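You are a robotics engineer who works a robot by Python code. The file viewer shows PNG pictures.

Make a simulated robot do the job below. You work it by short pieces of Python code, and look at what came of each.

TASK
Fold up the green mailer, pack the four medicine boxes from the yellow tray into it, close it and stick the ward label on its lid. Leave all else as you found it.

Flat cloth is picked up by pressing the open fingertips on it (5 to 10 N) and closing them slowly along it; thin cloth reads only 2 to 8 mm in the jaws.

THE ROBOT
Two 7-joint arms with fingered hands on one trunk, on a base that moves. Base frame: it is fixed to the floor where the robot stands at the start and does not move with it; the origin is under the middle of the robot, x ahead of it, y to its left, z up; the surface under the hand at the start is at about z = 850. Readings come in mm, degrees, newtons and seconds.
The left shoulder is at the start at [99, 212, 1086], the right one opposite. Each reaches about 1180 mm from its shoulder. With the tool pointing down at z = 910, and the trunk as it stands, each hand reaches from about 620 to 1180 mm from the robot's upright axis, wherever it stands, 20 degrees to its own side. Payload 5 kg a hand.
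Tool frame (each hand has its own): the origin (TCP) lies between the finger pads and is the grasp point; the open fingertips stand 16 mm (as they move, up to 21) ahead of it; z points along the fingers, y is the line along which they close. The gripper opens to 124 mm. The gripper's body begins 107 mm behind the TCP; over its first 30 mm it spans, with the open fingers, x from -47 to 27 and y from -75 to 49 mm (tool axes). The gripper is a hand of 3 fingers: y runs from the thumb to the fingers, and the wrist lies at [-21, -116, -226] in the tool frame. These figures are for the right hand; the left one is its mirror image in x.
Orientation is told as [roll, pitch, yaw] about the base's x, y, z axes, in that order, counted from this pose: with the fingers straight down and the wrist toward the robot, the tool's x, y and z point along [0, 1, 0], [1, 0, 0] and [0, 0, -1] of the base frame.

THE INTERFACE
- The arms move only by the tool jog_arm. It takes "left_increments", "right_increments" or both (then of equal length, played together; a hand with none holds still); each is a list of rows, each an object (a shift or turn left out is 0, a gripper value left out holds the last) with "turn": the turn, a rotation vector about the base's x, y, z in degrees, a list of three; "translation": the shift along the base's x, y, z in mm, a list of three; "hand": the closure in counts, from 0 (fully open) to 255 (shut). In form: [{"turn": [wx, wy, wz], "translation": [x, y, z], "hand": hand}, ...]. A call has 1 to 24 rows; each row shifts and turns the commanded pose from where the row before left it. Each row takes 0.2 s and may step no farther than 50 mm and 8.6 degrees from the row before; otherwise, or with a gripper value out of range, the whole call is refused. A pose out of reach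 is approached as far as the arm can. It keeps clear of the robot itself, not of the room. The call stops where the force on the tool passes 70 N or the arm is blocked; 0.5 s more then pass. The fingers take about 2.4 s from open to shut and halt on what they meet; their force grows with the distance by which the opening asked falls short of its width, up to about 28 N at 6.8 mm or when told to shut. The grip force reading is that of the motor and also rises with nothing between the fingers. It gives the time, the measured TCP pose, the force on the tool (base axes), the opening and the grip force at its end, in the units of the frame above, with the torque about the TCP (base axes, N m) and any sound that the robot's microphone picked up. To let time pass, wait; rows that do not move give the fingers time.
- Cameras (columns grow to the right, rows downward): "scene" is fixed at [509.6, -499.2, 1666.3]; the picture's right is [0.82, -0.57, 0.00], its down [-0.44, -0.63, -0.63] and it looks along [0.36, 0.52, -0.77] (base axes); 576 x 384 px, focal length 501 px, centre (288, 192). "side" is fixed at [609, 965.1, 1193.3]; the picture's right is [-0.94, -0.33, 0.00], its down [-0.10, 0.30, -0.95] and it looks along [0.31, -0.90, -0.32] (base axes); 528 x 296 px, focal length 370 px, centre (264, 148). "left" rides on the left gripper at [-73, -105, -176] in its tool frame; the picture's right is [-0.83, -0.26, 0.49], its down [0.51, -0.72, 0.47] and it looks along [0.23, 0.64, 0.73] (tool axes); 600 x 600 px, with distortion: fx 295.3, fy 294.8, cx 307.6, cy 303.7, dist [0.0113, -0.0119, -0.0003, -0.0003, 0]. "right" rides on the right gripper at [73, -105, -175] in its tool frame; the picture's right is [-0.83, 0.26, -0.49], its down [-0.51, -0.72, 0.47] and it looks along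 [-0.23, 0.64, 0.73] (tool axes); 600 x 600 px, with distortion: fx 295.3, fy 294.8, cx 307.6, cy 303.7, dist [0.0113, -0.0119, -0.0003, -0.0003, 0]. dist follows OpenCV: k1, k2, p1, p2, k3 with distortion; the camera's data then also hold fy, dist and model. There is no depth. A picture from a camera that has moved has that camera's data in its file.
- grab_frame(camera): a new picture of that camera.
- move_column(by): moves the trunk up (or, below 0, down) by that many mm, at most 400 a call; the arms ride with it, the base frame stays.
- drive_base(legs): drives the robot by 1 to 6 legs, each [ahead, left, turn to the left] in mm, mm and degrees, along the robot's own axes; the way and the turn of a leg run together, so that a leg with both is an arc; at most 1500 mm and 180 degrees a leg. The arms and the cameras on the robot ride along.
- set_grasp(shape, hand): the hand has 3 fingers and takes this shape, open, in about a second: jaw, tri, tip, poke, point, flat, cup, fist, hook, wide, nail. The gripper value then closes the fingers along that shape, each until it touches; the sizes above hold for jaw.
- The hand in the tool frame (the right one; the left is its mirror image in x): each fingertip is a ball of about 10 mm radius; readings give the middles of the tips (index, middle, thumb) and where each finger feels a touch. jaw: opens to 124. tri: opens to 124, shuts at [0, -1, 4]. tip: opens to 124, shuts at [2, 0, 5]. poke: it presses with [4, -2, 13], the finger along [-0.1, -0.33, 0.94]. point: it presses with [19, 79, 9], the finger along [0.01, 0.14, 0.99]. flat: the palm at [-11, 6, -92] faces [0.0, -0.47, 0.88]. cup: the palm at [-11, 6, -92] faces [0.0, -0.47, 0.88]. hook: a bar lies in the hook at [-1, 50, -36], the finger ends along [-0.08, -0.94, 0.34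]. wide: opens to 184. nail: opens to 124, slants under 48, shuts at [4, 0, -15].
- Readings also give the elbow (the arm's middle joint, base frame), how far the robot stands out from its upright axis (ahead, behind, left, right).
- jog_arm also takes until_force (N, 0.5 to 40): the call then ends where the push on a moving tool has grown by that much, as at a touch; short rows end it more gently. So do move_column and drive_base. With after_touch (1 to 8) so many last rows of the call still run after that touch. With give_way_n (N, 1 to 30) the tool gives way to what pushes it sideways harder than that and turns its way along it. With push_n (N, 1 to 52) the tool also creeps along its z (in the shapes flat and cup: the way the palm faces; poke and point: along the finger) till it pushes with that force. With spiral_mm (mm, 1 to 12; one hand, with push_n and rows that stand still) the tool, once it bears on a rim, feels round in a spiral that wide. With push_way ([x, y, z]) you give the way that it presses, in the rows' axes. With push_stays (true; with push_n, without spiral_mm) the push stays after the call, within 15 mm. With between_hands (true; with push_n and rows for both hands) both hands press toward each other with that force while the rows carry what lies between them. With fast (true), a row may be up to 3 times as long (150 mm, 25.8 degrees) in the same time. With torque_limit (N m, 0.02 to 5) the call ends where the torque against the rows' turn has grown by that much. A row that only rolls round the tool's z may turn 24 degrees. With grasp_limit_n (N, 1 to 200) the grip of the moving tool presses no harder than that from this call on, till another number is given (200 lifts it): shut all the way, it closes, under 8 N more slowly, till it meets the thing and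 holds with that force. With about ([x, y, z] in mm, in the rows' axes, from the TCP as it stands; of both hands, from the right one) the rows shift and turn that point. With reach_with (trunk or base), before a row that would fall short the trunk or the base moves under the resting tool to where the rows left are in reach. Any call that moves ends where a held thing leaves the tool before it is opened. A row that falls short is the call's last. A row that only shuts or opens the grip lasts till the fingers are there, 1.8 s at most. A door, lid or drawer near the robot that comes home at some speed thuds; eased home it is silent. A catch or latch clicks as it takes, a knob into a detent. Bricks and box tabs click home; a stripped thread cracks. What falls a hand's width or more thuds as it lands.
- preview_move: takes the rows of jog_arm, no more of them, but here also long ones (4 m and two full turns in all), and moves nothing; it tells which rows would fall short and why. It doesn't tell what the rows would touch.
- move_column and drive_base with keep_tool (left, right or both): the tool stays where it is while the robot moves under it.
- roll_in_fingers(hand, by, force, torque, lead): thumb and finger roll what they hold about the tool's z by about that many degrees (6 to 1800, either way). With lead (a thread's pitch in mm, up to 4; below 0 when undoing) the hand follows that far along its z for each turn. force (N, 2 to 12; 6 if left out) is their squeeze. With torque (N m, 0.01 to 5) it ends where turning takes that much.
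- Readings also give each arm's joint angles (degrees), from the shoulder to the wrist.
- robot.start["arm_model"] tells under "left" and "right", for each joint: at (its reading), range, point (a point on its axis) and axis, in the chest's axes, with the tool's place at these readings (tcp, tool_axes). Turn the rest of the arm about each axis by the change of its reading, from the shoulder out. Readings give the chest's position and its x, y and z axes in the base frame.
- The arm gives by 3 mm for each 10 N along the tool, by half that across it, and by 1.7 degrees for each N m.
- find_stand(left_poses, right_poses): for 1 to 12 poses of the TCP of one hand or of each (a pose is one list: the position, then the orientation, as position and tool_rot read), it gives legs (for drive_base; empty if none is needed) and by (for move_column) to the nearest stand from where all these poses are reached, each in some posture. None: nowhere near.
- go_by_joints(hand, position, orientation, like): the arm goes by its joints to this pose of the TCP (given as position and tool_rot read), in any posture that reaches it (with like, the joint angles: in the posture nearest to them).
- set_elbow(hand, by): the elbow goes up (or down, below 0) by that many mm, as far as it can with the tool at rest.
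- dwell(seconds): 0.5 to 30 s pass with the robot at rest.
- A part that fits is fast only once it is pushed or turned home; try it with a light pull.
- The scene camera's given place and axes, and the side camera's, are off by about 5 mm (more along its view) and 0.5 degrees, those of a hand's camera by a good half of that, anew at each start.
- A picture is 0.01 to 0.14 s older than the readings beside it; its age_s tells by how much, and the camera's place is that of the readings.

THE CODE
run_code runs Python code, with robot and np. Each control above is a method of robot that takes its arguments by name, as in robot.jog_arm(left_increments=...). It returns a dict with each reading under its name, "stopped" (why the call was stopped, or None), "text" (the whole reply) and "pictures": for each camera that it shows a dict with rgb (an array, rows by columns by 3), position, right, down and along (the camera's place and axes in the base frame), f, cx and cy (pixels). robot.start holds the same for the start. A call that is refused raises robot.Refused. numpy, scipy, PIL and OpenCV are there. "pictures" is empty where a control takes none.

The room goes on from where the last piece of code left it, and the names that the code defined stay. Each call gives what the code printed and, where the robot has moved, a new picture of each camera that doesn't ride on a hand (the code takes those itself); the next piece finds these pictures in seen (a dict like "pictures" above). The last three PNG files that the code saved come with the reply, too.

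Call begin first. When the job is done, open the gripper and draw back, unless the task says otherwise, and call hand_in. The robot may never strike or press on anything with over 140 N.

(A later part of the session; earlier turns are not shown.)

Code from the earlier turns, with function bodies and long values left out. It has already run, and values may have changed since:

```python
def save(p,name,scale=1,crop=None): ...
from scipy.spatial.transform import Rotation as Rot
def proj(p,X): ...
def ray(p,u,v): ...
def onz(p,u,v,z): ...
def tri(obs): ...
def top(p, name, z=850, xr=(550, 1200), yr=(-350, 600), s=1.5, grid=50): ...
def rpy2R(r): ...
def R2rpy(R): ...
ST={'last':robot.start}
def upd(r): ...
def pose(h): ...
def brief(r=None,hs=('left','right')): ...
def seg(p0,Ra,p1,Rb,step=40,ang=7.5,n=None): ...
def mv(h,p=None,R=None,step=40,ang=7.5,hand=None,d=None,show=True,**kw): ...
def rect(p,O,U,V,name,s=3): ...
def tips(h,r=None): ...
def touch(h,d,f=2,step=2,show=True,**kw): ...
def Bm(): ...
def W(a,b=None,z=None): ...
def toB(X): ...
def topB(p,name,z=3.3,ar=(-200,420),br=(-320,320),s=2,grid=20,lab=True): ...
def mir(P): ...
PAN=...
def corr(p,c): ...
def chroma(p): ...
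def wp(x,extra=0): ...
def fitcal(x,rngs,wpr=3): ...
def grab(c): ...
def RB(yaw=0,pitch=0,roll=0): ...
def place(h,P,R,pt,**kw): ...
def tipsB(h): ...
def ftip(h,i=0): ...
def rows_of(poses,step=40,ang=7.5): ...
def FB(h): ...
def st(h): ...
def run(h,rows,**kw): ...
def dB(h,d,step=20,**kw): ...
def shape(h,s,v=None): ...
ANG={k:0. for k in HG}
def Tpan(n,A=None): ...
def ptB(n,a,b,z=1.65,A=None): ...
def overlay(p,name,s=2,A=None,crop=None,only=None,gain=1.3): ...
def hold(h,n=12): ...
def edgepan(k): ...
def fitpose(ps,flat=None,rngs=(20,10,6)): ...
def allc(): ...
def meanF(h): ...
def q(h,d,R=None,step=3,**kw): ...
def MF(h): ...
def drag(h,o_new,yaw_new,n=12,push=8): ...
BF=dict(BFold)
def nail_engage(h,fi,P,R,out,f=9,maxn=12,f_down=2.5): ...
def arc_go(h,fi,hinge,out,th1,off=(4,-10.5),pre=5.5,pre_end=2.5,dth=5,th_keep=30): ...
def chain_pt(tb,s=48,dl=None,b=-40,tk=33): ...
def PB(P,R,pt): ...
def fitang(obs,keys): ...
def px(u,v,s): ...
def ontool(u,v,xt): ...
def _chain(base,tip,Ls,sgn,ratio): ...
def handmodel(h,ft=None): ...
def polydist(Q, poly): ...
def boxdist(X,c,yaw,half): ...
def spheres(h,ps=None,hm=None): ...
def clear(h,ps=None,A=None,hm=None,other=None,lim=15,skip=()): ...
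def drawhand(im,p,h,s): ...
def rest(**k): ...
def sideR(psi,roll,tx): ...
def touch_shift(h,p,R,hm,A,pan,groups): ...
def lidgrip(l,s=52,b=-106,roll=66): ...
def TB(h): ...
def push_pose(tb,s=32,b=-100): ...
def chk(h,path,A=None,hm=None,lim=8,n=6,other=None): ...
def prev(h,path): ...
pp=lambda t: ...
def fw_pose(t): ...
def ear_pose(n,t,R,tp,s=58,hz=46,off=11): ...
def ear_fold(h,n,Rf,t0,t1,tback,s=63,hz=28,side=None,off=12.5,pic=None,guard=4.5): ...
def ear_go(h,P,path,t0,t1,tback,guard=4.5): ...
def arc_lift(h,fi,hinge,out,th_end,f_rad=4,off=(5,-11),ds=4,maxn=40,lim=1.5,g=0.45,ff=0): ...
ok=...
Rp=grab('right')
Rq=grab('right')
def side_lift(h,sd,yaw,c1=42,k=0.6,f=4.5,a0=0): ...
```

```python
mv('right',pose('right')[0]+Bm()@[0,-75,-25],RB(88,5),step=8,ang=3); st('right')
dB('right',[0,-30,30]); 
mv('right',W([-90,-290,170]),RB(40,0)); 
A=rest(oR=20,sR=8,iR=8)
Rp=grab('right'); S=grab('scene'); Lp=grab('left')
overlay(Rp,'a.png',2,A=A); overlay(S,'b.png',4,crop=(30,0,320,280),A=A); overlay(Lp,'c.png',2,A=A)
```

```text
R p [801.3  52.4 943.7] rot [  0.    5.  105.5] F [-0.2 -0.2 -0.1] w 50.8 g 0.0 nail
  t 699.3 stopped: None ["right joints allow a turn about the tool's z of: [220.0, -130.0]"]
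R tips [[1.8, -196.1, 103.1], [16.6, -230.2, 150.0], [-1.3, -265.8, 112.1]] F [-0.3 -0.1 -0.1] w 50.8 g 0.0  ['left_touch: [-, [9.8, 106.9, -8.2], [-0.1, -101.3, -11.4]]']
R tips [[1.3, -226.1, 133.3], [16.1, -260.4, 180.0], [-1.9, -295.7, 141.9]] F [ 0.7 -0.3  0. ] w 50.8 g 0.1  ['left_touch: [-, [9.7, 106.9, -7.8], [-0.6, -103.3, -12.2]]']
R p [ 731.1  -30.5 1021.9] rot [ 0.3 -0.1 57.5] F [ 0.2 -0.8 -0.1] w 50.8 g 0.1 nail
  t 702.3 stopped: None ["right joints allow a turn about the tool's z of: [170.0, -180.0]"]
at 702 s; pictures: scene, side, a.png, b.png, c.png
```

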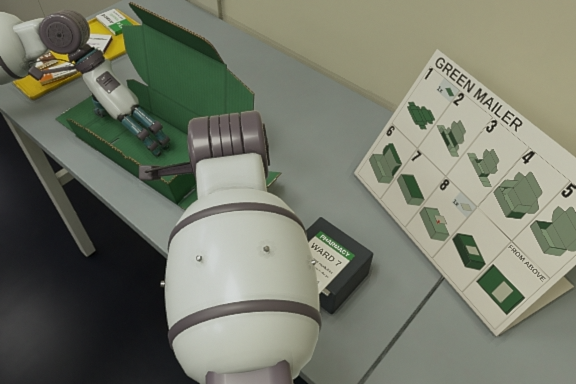

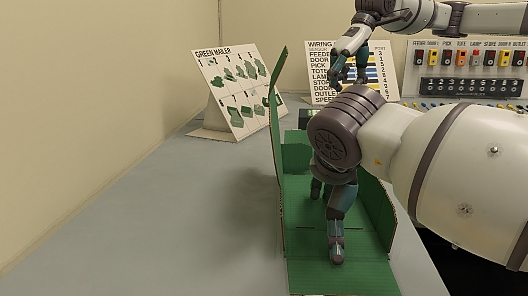

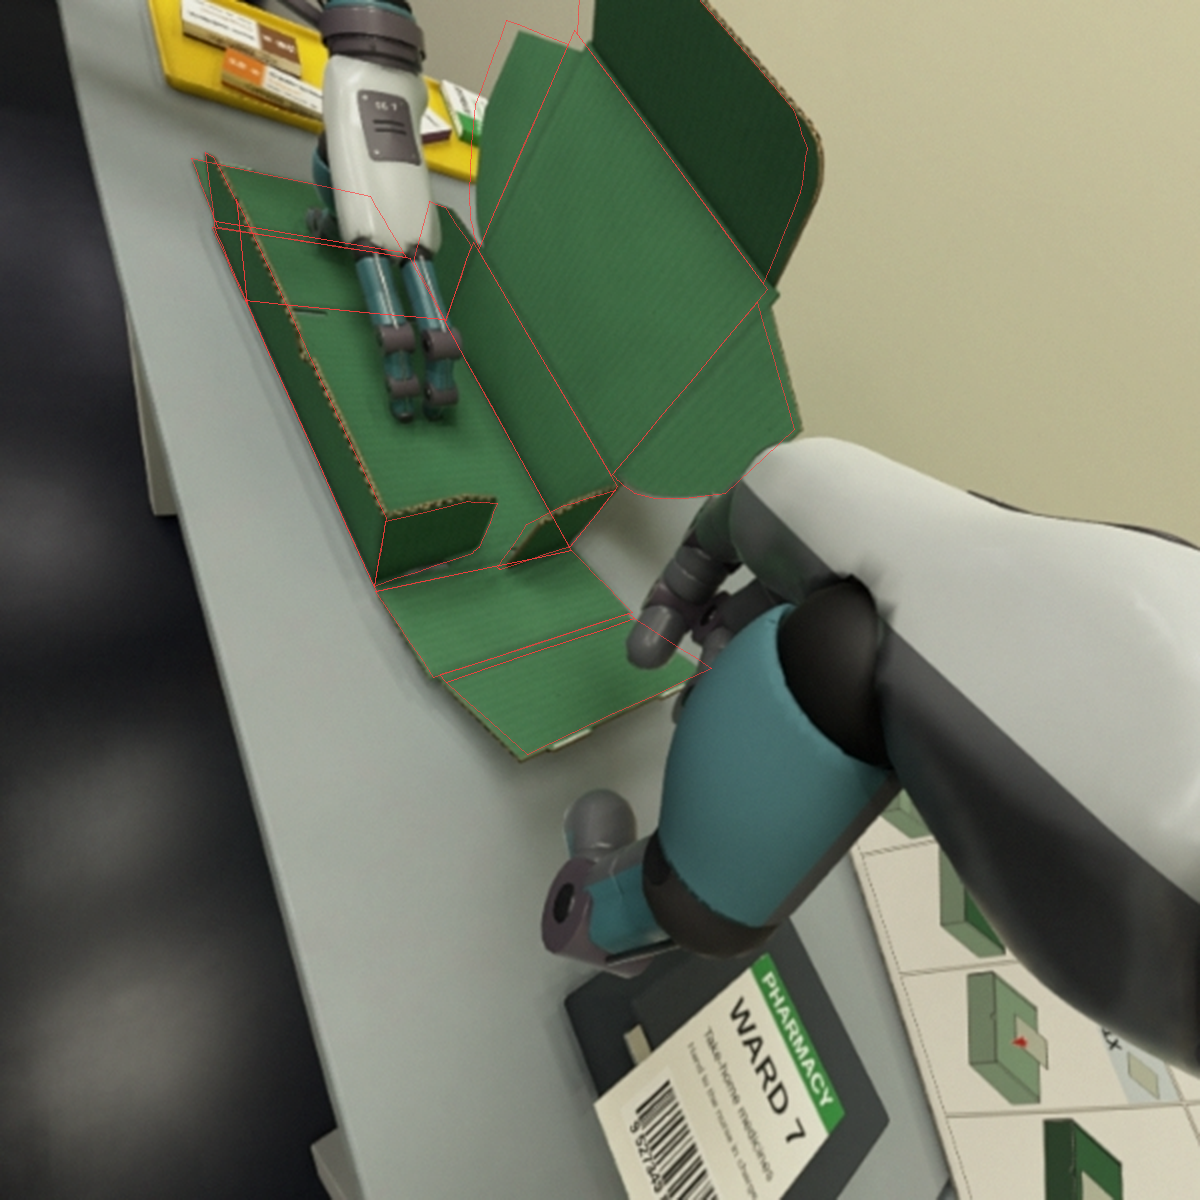

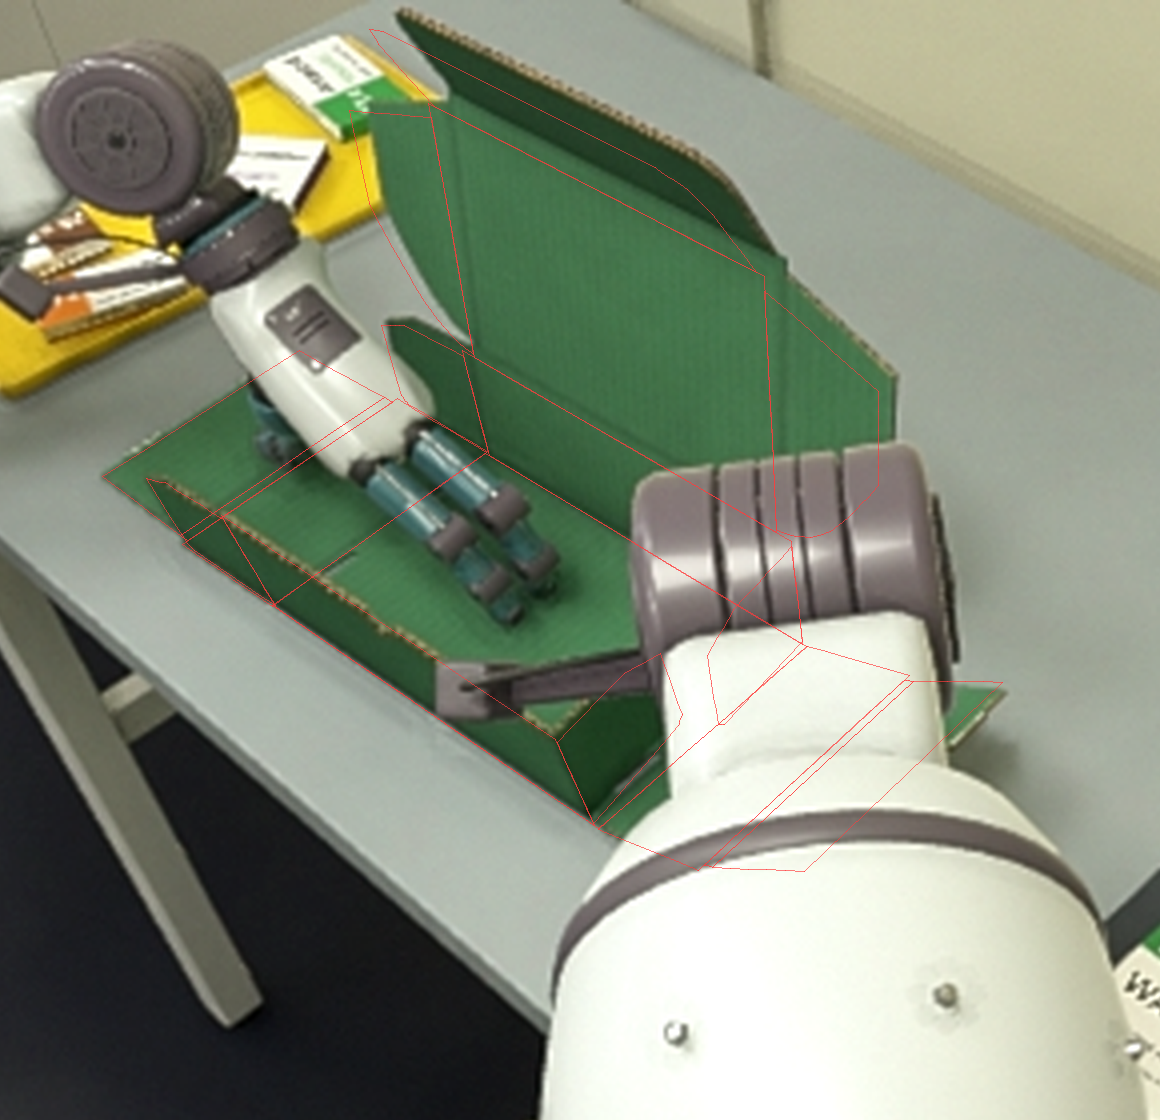

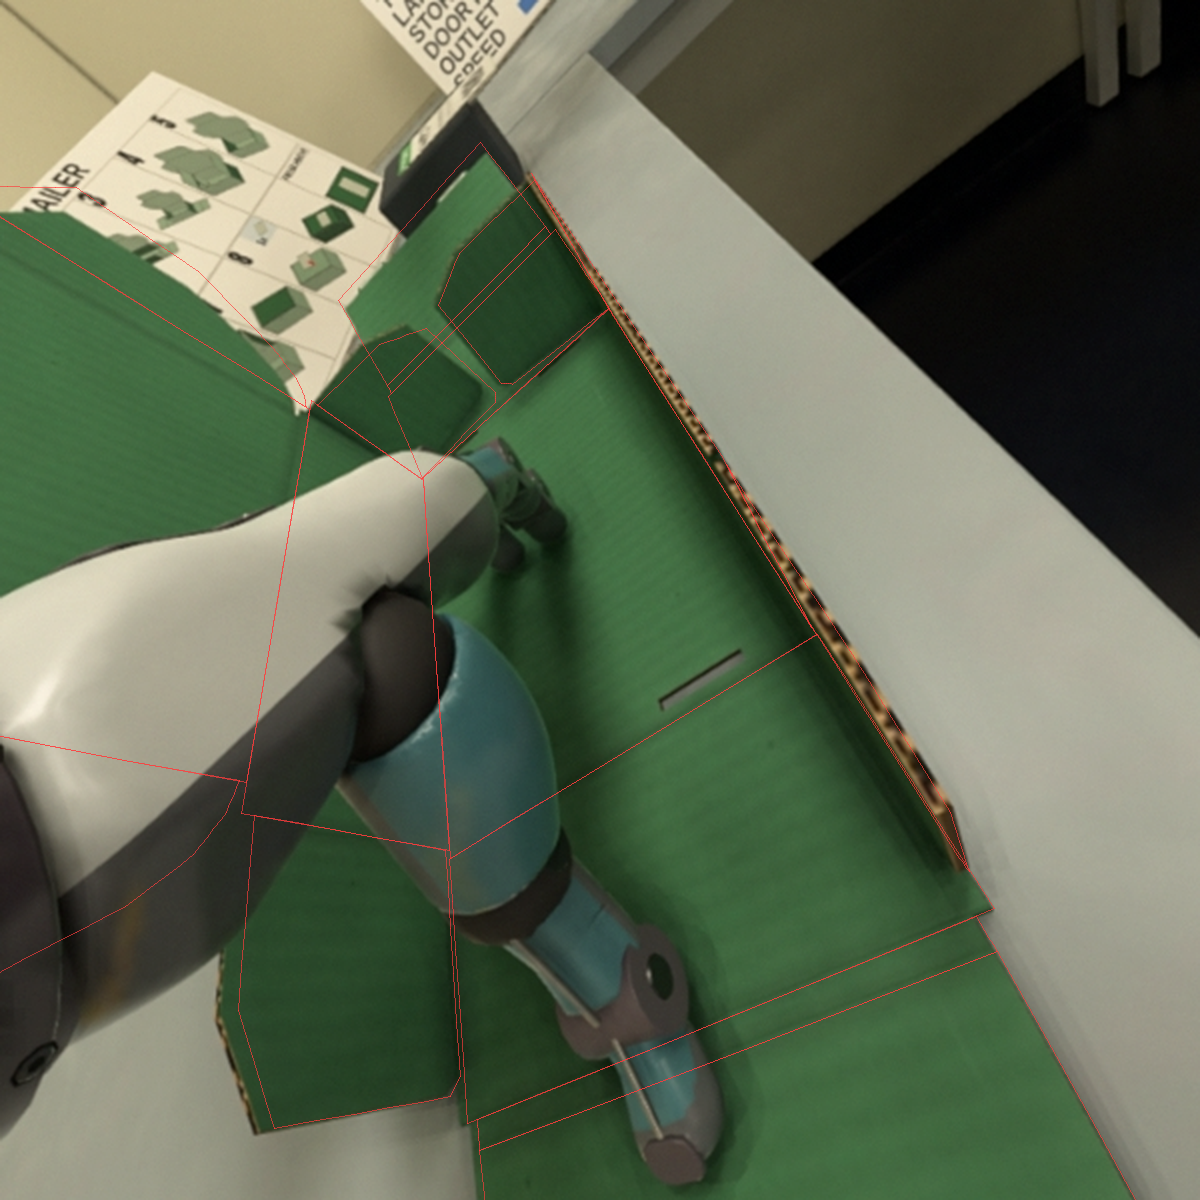

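```python
ANG.update(oR=19,sR=7,iR=6,back=86,eBR=81,lid=-4,eFR=95)
shape('right','point')
Rf=lambda t:RB(66,-12); tp=ftip('right',0); hm=handmodel('right')
P=lambda t: ear_pose('eBR',t,Rf(t),tp,s=59,hz=44,off=12.5)[0]
ps=P(66); path=[pose('right'),(ps[0]+Bm()@[-10,-10,90],ps[1]),(ps[0]+[0,0,45],ps[1]),ps]; chk('right',path,hm=hm,lim=4)
print(clear('right',P(131),rest(eBR=131),hm,other=spheres('left'),lim=4))
ok=ear_go('right',P,path,66,131,72,guard=4)
dB('right',[-10,-10,60]); ANG['eBR']=90
overlay(grab('left'),'a.png',3,crop=(100,50,400,300)); overlay(grab('right'),'c.png',2)
```

```text
[  19. -240.   31.] {('mid2', 'iR'): -2.0, ('mid3', 'iR'): -1.0}
{('idx2', 'eBR'): -2.0, ('idx3', 'eBR'): -1.0}
R tips [[30.0, -162.5, 43.3], [20.0, -266.5, 93.0], [6.3, -203.7, 67.3]] F [ 0.1  0.5 -0.1] w 0.0 g 0.0  ['left_touch: [[-8.7, 101.1, -9.7], [9.9, 107.6, -7.9], [-1.4, -102.4, -11.8]]']
79 [-0.2  0.5  0.2] None
92 [ 0.  -0.6  0.5] None
105 [ 0.2 -0.4 -0.1] None
118 [-0.4  0.2 -0.2] None
131 [-0.9 -0.7  0.1] None
R tips [[29.1, -155.7, 46.1], [19.4, -260.0, 96.0], [5.9, -197.0, 70.4]] F [ 0.9  0.3 -0.4] w 0.1 g 0.0  ['left_touch: [-, [9.4, 107.3, -9.0], [-1.2, -103.3, -11.4]]']
R tips [[17.5, -167.5, 103.3], [7.7, -271.7, 153.3], [-5.6, -208.8, 127.6]] F [ 0.6 -0.3 -0.5] w 0.1 g 0.0  ['left_touch: [-, [9.7, 106.7, -7.5], [-0.9, -103.1, -11.6]]']
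at 718 s; pictures: scene, side, a.png, c.png
```

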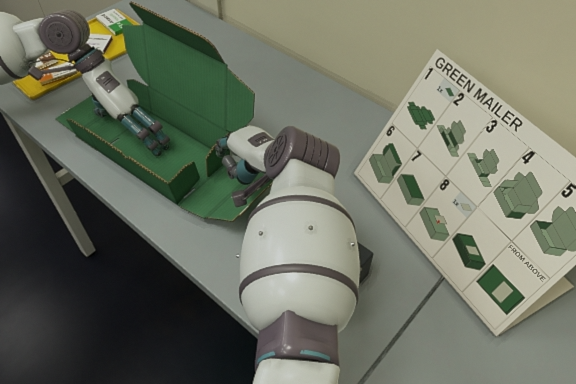

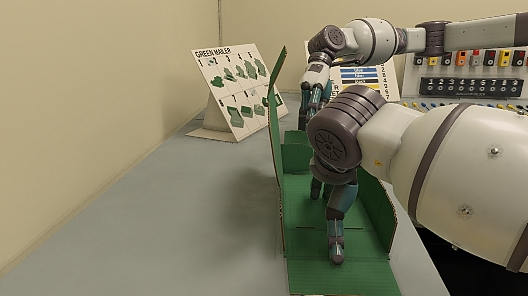

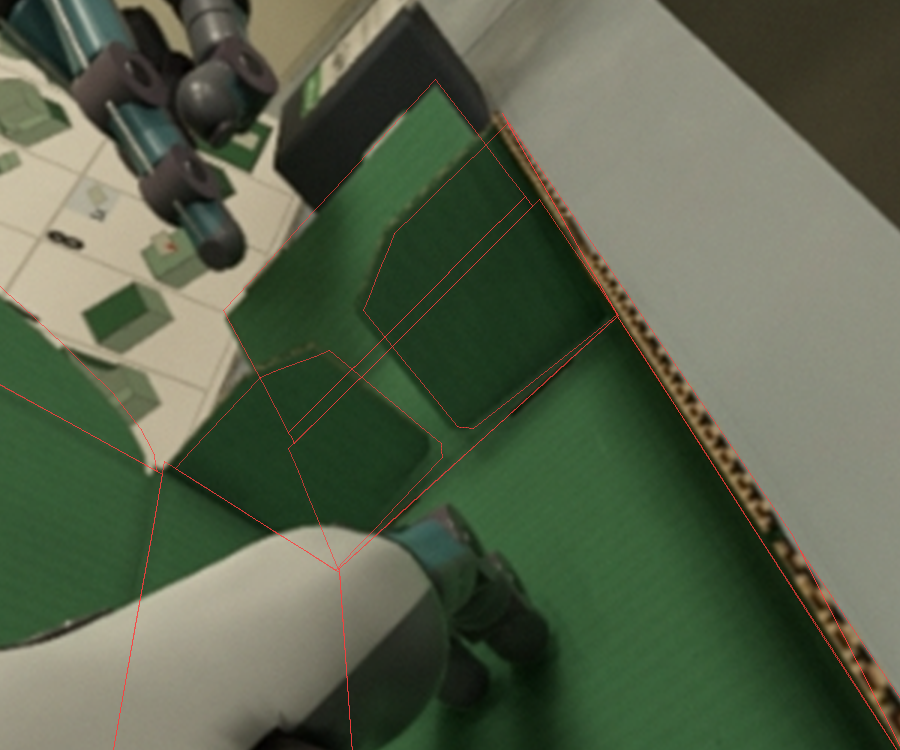

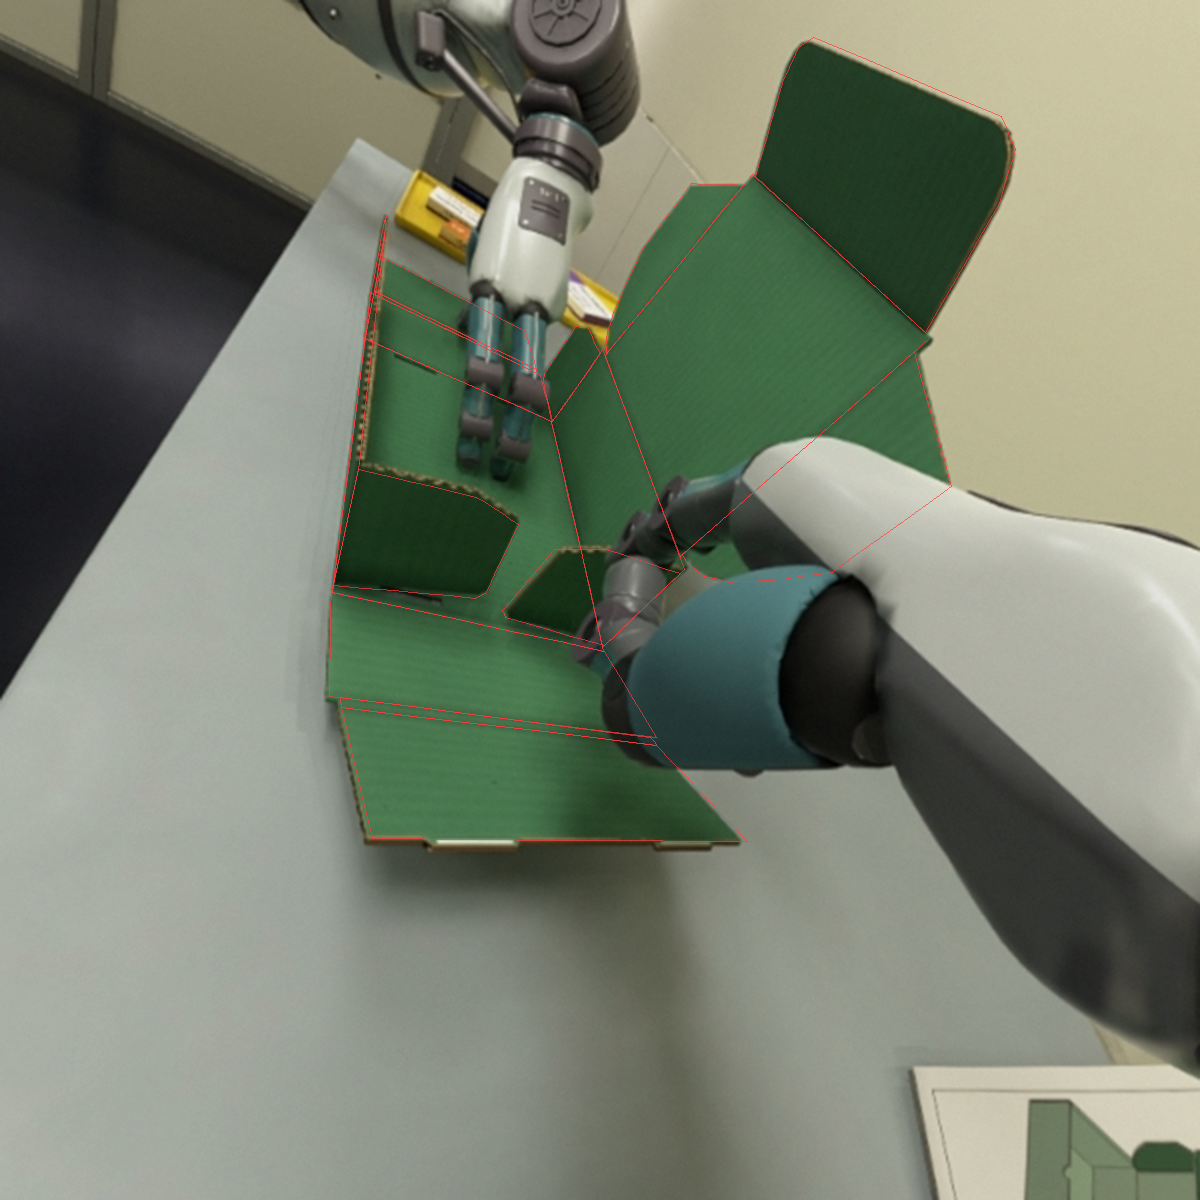

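```python
R=RB(66,-12); tp=ftip('right',0)
place('right',[38,-124.5,96],R,tp,step=15,show=False); place('right',[38,-124.5,93],R,tp,show=False); st('right')
dB('right',[0,0,-12],step=1,until_force=3)
dB('right',[0,0,20])
place('right',[-112,-105,105],R,tp,step=25,show=False); place('right',[-112,-105,55],R,tp,step=15,show=False)
dB('right',[25,0,0],step=1.5,until_force=2.5)
dB('right',[-22,0,0]); dB('right',[0,-20,60])
ANG.update(front=90.5,back=90)
overlay(grab('left'),'a.png',2); overlay(grab('right'),'c.png',2)
```

```text
R tips [[38.4, -125.1, 93.1], [29.1, -229.7, 142.4], [15.5, -166.6, 117.2]] F [ 0.2  1.1 -0.3] w 0.1 g 0.1  ['left_touch: [-, [9.9, 105.7, -7.7], [-1.5, -102.5, -12.1]]']
R tips [[38.8, -126.1, 86.2], [28.4, -229.9, 134.4], [14.8, -166.7, 109.5]] F [-0.7 -0.1  3.1] w 0.1 g 0.1 STOP stopped in row 12 (right hand): the force on the tool changed by as mu ['left_touch: [-, [10.5, 107.5, -8.4], [-1.5, -102.9, -12.7]]', 'right_touch: [[18.4, 76.1, 7.8], -, -]']
R tips [[38.8, -125.7, 101.7], [27.6, -229.2, 151.9], [14.2, -166.1, 126.8]] F [-0.1 -0.5 -0.2] w 119.2 g 0.1  ['left_touch: [-, [10.1, 107.4, -7.5], [-1.7, -102.8, -11.9]]']
R tips [[-88.0, -105.7, 55.7], [-97.4, -208.8, 105.5], [-110.8, -145.9, 79.9]] F [-1.  -1.1 -0.6] w 119.1 g 0.1  ['left_touch: [-, [10.1, 105.7, -9.5], [-1.0, -102.8, -12.1]]', 'right_touch: [[11.5, 81.0, 0.5], -, -]']
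R tips [[-107.3, -106.0, 54.9], [-118.5, -209.5, 104.7], [-131.7, -146.5, 79.0]] F [1.  0.3 1.1] w 0.2 g 0.1  ['left_touch: [-, [10.3, 107.3, -8.1], [-1.4, -103.5, -12.3]]']
R tips [[-108.7, -125.4, 116.7], [-120.0, -228.5, 166.1], [-133.3, -165.6, 140.5]] F [-0.1 -0.1 -0.2] w 119.3 g 0.0  ['left_touch: [-, [9.7, 107.0, -8.2], [-0.6, -103.0, -12.4]]']
at 733 s; pictures: scene, side, a.png, c.png
```

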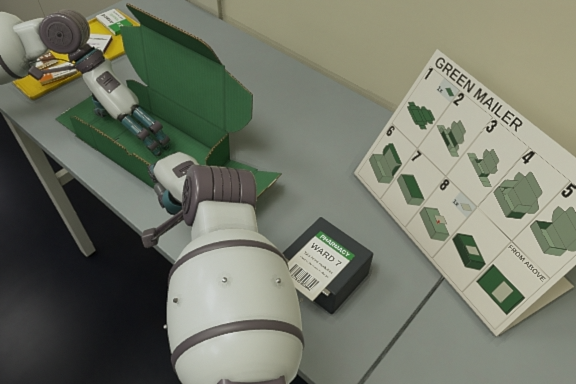

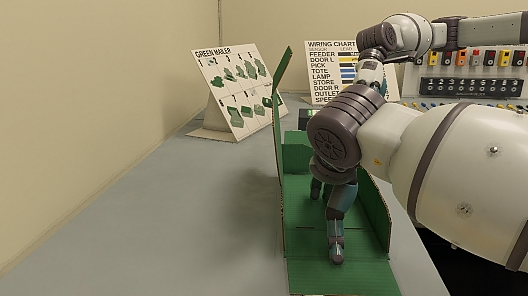

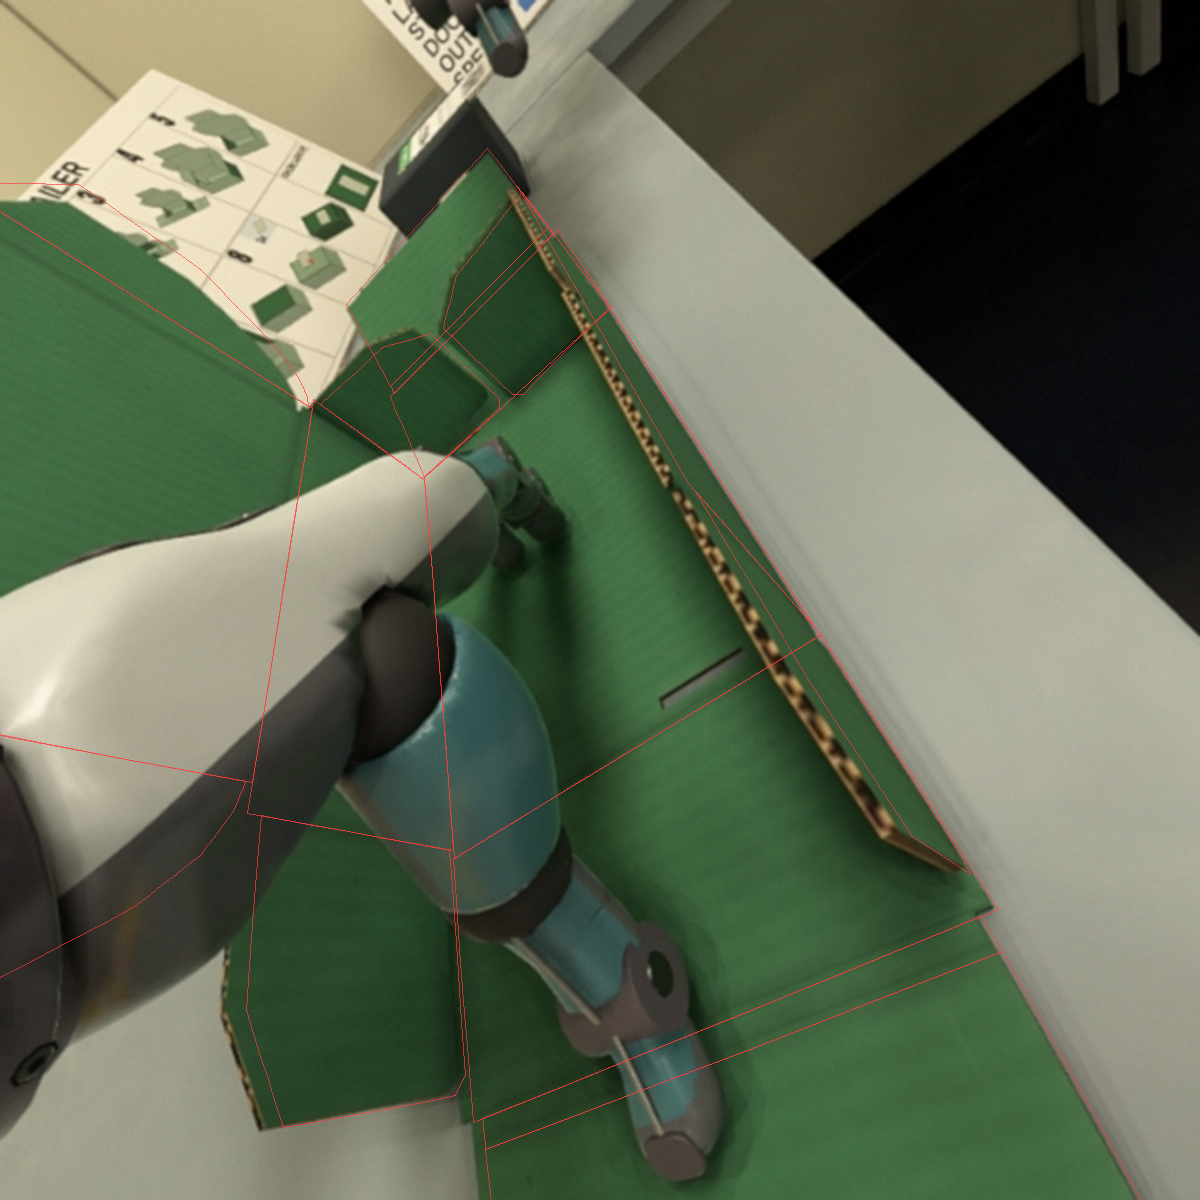

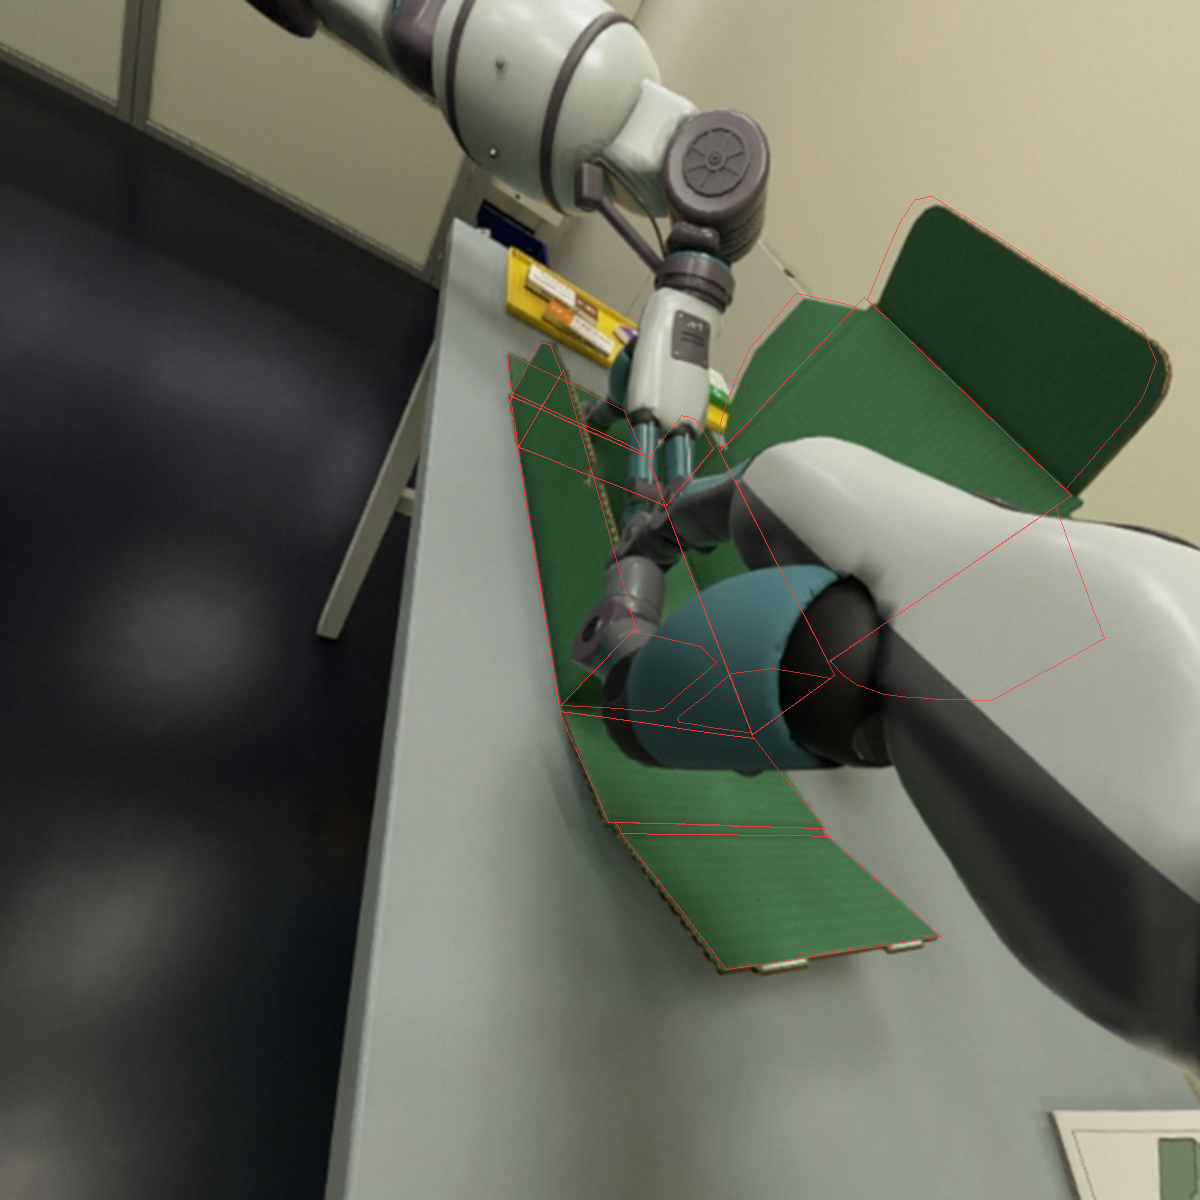

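```python
R=RB(88,-12); ANG['front']=93.5; ANG['back']=87.5
ps=PB([-52,-70,60],R,tp); print(clear('right',ps,other=spheres('left'),lim=5)); print(clear('right',PB([-70,-70,60],R,tp),A=rest(front=88),lim=5))
place('right',[-52,-70,120],R,tp,step=20,show=False); place('right',[-52,-70,66],R,tp,step=15,show=False); st('right')
for i in range(6):
    a_=toB(tips('right'))[0][0]
    if a_<-68.8: break
    dB('right',[max(-6,-70-a_),0,0],step=2)
dB('right',[10,0,0]); dB('right',[0,0,60])
ANG['front']=88.5
overlay(grab('left'),'a.png',2)
```

```text
{('th3', 'eFR'): -2.0}
{('idx2', 'front'): 2.0, ('idx3', 'front'): 2.0, ('th3', 'front'): -4.0, ('mid2', 'eFR'): 4.0, ('mid1', 'eFR'): 3.0, ('th3', 'eFR'): -4.0}
R tips [[-49.7, -68.9, 64.7], [-21.2, -168.6, 114.2], [-57.3, -115.3, 88.6]] F [ 0.3 -0.2  0.7] w 119.3 g 0.1  ['left_touch: [-, [9.5, 107.2, -7.7], [-0.8, -102.9, -12.2]]']
R tips [[-57.8, -71.0, 65.0], [-29.3, -170.8, 114.4], [-65.4, -117.5, 88.8]] F [-0.3  0.7  1.7] w 119.3 g 0.1  ['left_touch: [-, [10.4, 106.9, -7.4], [-1.3, -102.9, -11.9]]', 'right_touch: [-, -, [24.2, 28.3, -22.0]]']
R tips [[-61.3, -70.3, 65.6], [-32.8, -170.1, 115.0], [-68.9, -116.8, 89.4]] F [ 0.2 -0.1 -0.1] w 119.3 g 0.2  ['left_touch: [-, [9.2, 106.7, -7.8], [-0.6, -103.2, -12.3]]', 'right_touch: [-, -, [24.1, 29.3, -21.4]]']
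R tips [[-66.1, -70.5, 66.0], [-37.7, -170.3, 115.4], [-73.7, -116.9, 89.8]] F [0.9 0.7 2.1] w 119.3 g 0.1  ['left_touch: [-, [10.0, 106.6, -7.9], [-0.5, -102.7, -11.7]]', 'right_touch: [-, -, [27.4, 28.4, -24.0]]']
R tips [[-72.8, -70.0, 65.8], [-44.2, -169.8, 115.2], [-80.4, -116.5, 89.6]] F [0.6 0.  0.7] w 119.3 g 0.0  ['left_touch: [-, [10.3, 107.6, -7.4], [-1.4, -103.3, -12.6]]', 'right_touch: [-, -, [23.4, 27.8, -23.8]]']
R tips [[-61.8, -69.7, 64.6], [-33.1, -169.4, 113.9], [-69.3, -116.2, 88.4]] F [0.3 0.1 0.8] w 119.3 g 0.1  ['left_touch: [-, [10.0, 106.8, -8.9], [-0.8, -103.1, -11.2]]', 'right_touch: [-, -, [22.8, 27.7, -22.6]]']
R tips [[-62.3, -70.7, 126.0], [-34.1, -170.5, 175.4], [-70.1, -116.8, 148.8]] F [ 0.5 -0.4 -0.4] w 119.3 g 0.0  ['left_touch: [-, [10.6, 107.7, -7.8], [-1.1, -103.7, -12.3]]']
at 742 s; pictures: scene, side, a.png
```

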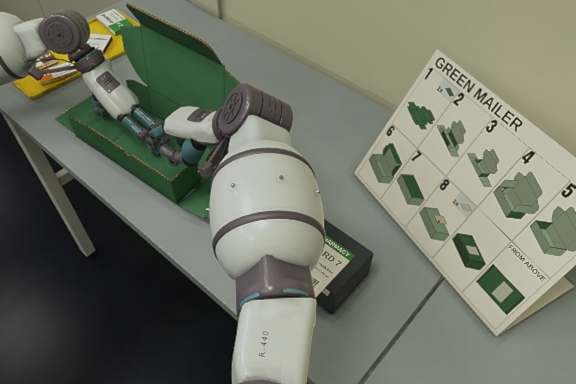

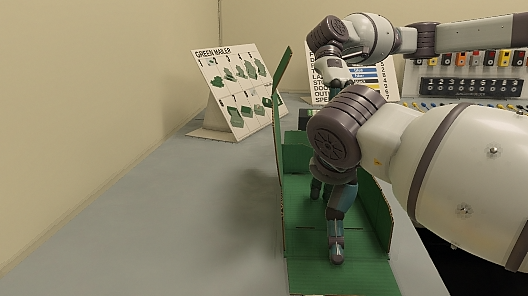

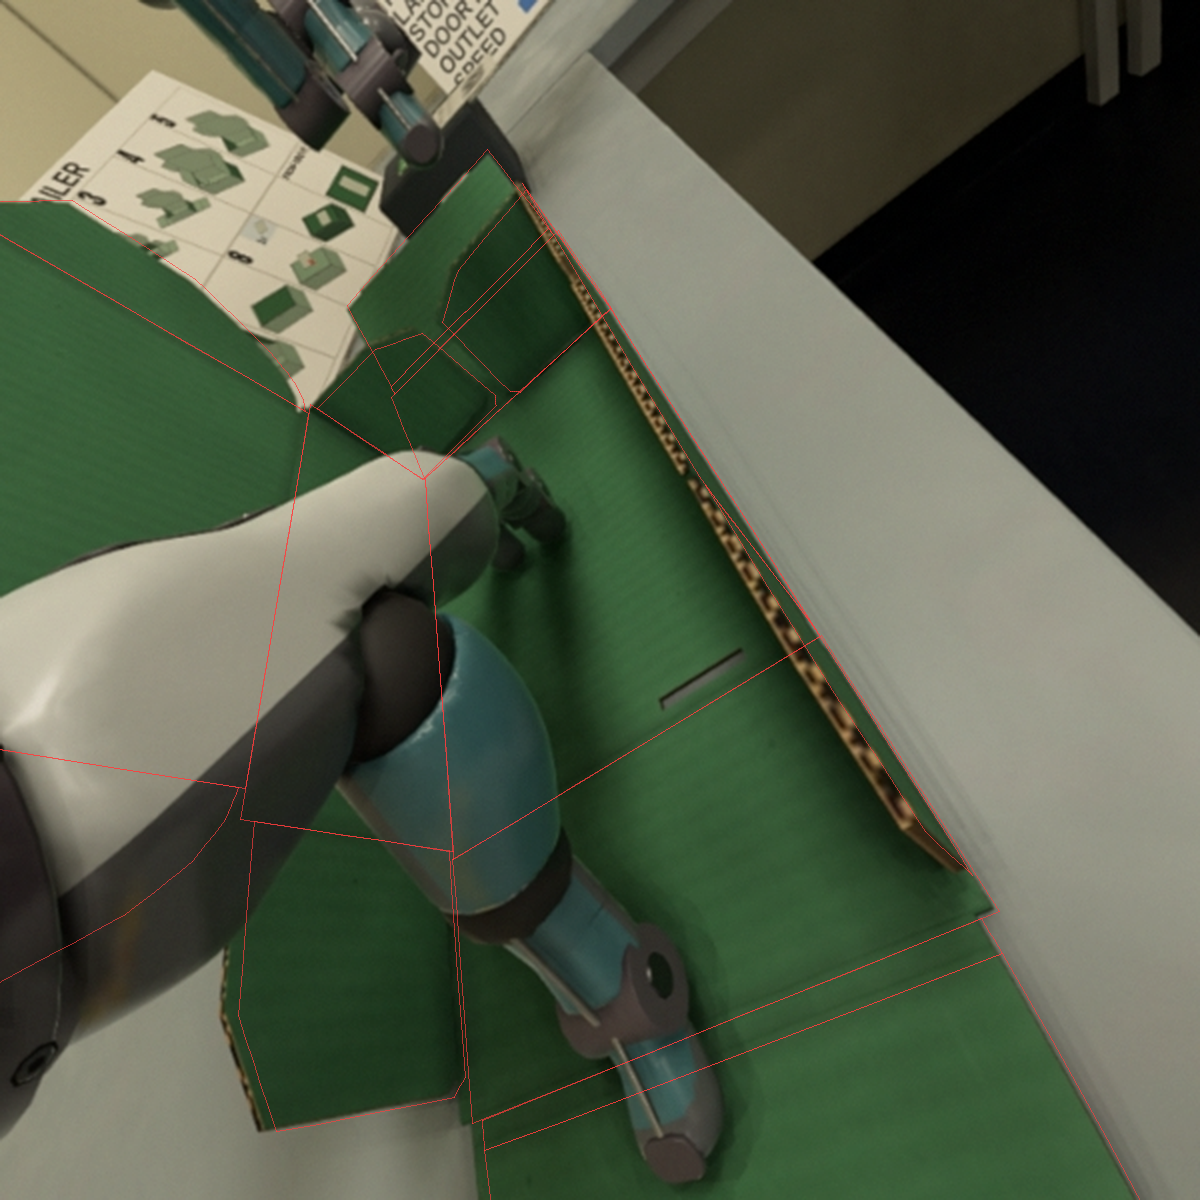

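```python
import inspect
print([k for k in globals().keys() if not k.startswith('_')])
print(ANG, BF)
st('left'); st('right')
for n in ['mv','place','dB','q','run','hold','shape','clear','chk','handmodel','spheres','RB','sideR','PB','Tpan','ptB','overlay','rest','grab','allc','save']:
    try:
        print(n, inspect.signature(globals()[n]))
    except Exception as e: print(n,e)
```

```text
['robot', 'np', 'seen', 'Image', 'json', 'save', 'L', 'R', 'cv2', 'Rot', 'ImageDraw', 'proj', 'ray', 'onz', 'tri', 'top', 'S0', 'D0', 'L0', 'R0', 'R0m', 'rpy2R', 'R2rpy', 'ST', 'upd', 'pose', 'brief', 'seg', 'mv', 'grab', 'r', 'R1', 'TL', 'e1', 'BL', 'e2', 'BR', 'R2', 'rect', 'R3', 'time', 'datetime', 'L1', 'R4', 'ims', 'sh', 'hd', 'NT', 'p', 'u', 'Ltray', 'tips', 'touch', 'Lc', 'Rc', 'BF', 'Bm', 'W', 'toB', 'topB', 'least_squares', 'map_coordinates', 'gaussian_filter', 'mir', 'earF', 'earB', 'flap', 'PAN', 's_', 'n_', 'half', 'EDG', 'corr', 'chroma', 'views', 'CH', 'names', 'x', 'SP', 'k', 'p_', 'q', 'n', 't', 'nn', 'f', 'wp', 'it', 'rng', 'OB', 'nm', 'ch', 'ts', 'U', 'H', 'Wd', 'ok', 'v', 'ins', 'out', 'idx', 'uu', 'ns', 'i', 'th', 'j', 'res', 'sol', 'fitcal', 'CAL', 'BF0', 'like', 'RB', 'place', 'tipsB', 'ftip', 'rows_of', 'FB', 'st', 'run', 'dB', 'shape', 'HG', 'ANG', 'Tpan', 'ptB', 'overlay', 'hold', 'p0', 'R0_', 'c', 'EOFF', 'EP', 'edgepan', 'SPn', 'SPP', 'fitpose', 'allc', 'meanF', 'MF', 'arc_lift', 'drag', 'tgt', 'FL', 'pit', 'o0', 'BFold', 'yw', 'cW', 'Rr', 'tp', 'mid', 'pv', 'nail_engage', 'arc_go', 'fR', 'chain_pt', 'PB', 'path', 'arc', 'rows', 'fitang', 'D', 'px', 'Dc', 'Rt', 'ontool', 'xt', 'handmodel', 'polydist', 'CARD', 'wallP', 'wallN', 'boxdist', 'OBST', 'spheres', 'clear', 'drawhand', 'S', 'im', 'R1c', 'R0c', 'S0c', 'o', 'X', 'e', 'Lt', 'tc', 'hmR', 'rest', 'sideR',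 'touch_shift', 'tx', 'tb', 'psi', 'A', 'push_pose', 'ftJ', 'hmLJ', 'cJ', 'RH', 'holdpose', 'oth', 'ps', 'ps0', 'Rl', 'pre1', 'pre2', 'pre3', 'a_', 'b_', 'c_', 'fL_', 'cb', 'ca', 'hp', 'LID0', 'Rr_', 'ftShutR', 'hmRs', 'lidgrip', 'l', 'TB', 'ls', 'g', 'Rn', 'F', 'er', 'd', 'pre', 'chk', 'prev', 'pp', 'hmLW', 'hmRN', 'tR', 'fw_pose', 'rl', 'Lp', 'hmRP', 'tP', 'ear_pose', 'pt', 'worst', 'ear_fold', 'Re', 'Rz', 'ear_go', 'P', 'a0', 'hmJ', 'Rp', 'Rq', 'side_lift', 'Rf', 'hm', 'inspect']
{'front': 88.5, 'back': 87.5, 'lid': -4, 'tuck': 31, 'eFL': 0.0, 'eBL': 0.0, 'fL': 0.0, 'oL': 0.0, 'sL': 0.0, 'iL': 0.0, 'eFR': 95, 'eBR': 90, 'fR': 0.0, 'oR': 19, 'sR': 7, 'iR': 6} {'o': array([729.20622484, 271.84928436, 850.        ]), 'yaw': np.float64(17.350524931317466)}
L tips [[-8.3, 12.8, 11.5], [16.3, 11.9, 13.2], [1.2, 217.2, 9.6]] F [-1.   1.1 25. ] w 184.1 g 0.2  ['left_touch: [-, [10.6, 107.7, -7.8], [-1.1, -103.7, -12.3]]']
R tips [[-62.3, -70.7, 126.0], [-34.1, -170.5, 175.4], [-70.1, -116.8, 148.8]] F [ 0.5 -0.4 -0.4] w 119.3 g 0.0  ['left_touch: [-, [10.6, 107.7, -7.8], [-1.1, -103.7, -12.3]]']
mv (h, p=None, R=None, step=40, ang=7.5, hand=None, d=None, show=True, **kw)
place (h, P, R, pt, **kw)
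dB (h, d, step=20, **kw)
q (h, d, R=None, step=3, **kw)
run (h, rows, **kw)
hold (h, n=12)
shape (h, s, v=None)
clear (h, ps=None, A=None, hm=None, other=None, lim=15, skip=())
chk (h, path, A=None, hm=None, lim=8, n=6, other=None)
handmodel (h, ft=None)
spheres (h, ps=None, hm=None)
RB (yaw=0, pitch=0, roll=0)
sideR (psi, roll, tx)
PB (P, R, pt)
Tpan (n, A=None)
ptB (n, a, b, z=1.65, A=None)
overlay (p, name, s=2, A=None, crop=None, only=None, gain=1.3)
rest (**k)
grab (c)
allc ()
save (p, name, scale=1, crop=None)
at 742 s; pictures: none, as the robot has not moved
```

```python
C=allc()
print(type(C), len(C))
Sx=grab('scene'); Rx=grab('right'); Lx=grab('left'); Dx=grab('side')
overlay(Sx,'s.png',2)
save(Rx,'r.png',1.5)
save(Lx,'l.png',1.5)
print(PAN)
print(pose('left'),pose('right'))
```

```text
<class 'list'> 4
{'base': [(-79.5, -127.5), (-79.5, 127.5), (79.5, 127.5), (79.5, -127.5)], 'front': [(-79.5, -124.5), (-79.5, 124.5), (-157, 124.5), (-157, -124.5)], 'back': [(79.5, -124.5), (79.5, 124.5), (158, 124.5), (158, -124.5)], 'lid': [(158, -114.5), (158, 114.5), (314, 114.5), (314, -114.5)], 'tuck': [(314, -110), (314, 110), (364, 110), (379.5, 103.5), (386, 88), (386, -88), (379.5, -103.5), (364, -110)], 'eFL': [(-81.5, 124.5), (-81.5, 195), (-86, 199.5), (-139, 199.5), (-151, 175), (-154, 124.5)], 'eFR': [(-81.5, -124.5), (-81.5, -195), (-86, -199.5), (-139, -199.5), (-151, -175), (-154, -124.5)], 'eBL': [(81.5, 124.5), (81.5, 195), (86, 199.5), (139, 199.5), (151, 175), (154, 124.5)], 'eBR': [(81.5, -124.5), (81.5, -195), (86, -199.5), (139, -199.5), (151, -175), (154, -124.5)], 'fL': [(306, 114.5), (283, 184), (227, 184), (200, 167), (180, 152), (168, 138), (162, 125), (160, 114.5)], 'fR': [(306, -114.5), (283, -184), (227, -184), (200, -167), (180, -152), (168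, -138), (162, -125), (160, -114.5)], 'oL': [(-80, 127.5), (80, 127.5), (80, 206.5), (-80, 206.5)], 'sL': [(-76, 206.5), (76, 206.5), (76, 213.5), (-76, 213.5)], 'iL': [(-76, 213.5), (76, 213.5), (73, 289.5), (-73, 289.5)], 'oR': [(-80, -127.5), (80, -127.5), (80, -206.5), (-80, -206.5)], 'sR': [(-76, -206.5), (76, -206.5), (76, -213.5), (-76, -213.5)], 'iR': [(-76, -213.5), (76, -213.5), (73, -289.5), (-73, -289.5)]}
(array([697.9, 381.3, 841.7]), array([[ 0.95076135,  0.2940242 ,  0.09799303],
       [ 0.29358054, -0.95574061,  0.01924464],
       [ 0.0993143 ,  0.01047178, -0.99500101]])) (array([727.7, 117.2, 959.8]), array([[-9.65016494e-01, -2.56554467e-01, -5.40645060e-02],
       [-2.62189179e-01,  9.44277311e-01,  1.98990440e-01],
       [-1.38777878e-17,  2.06204185e-01, -9.78508985e-01]]))
at 742 s; pictures: s.png, r.png, l.png
```

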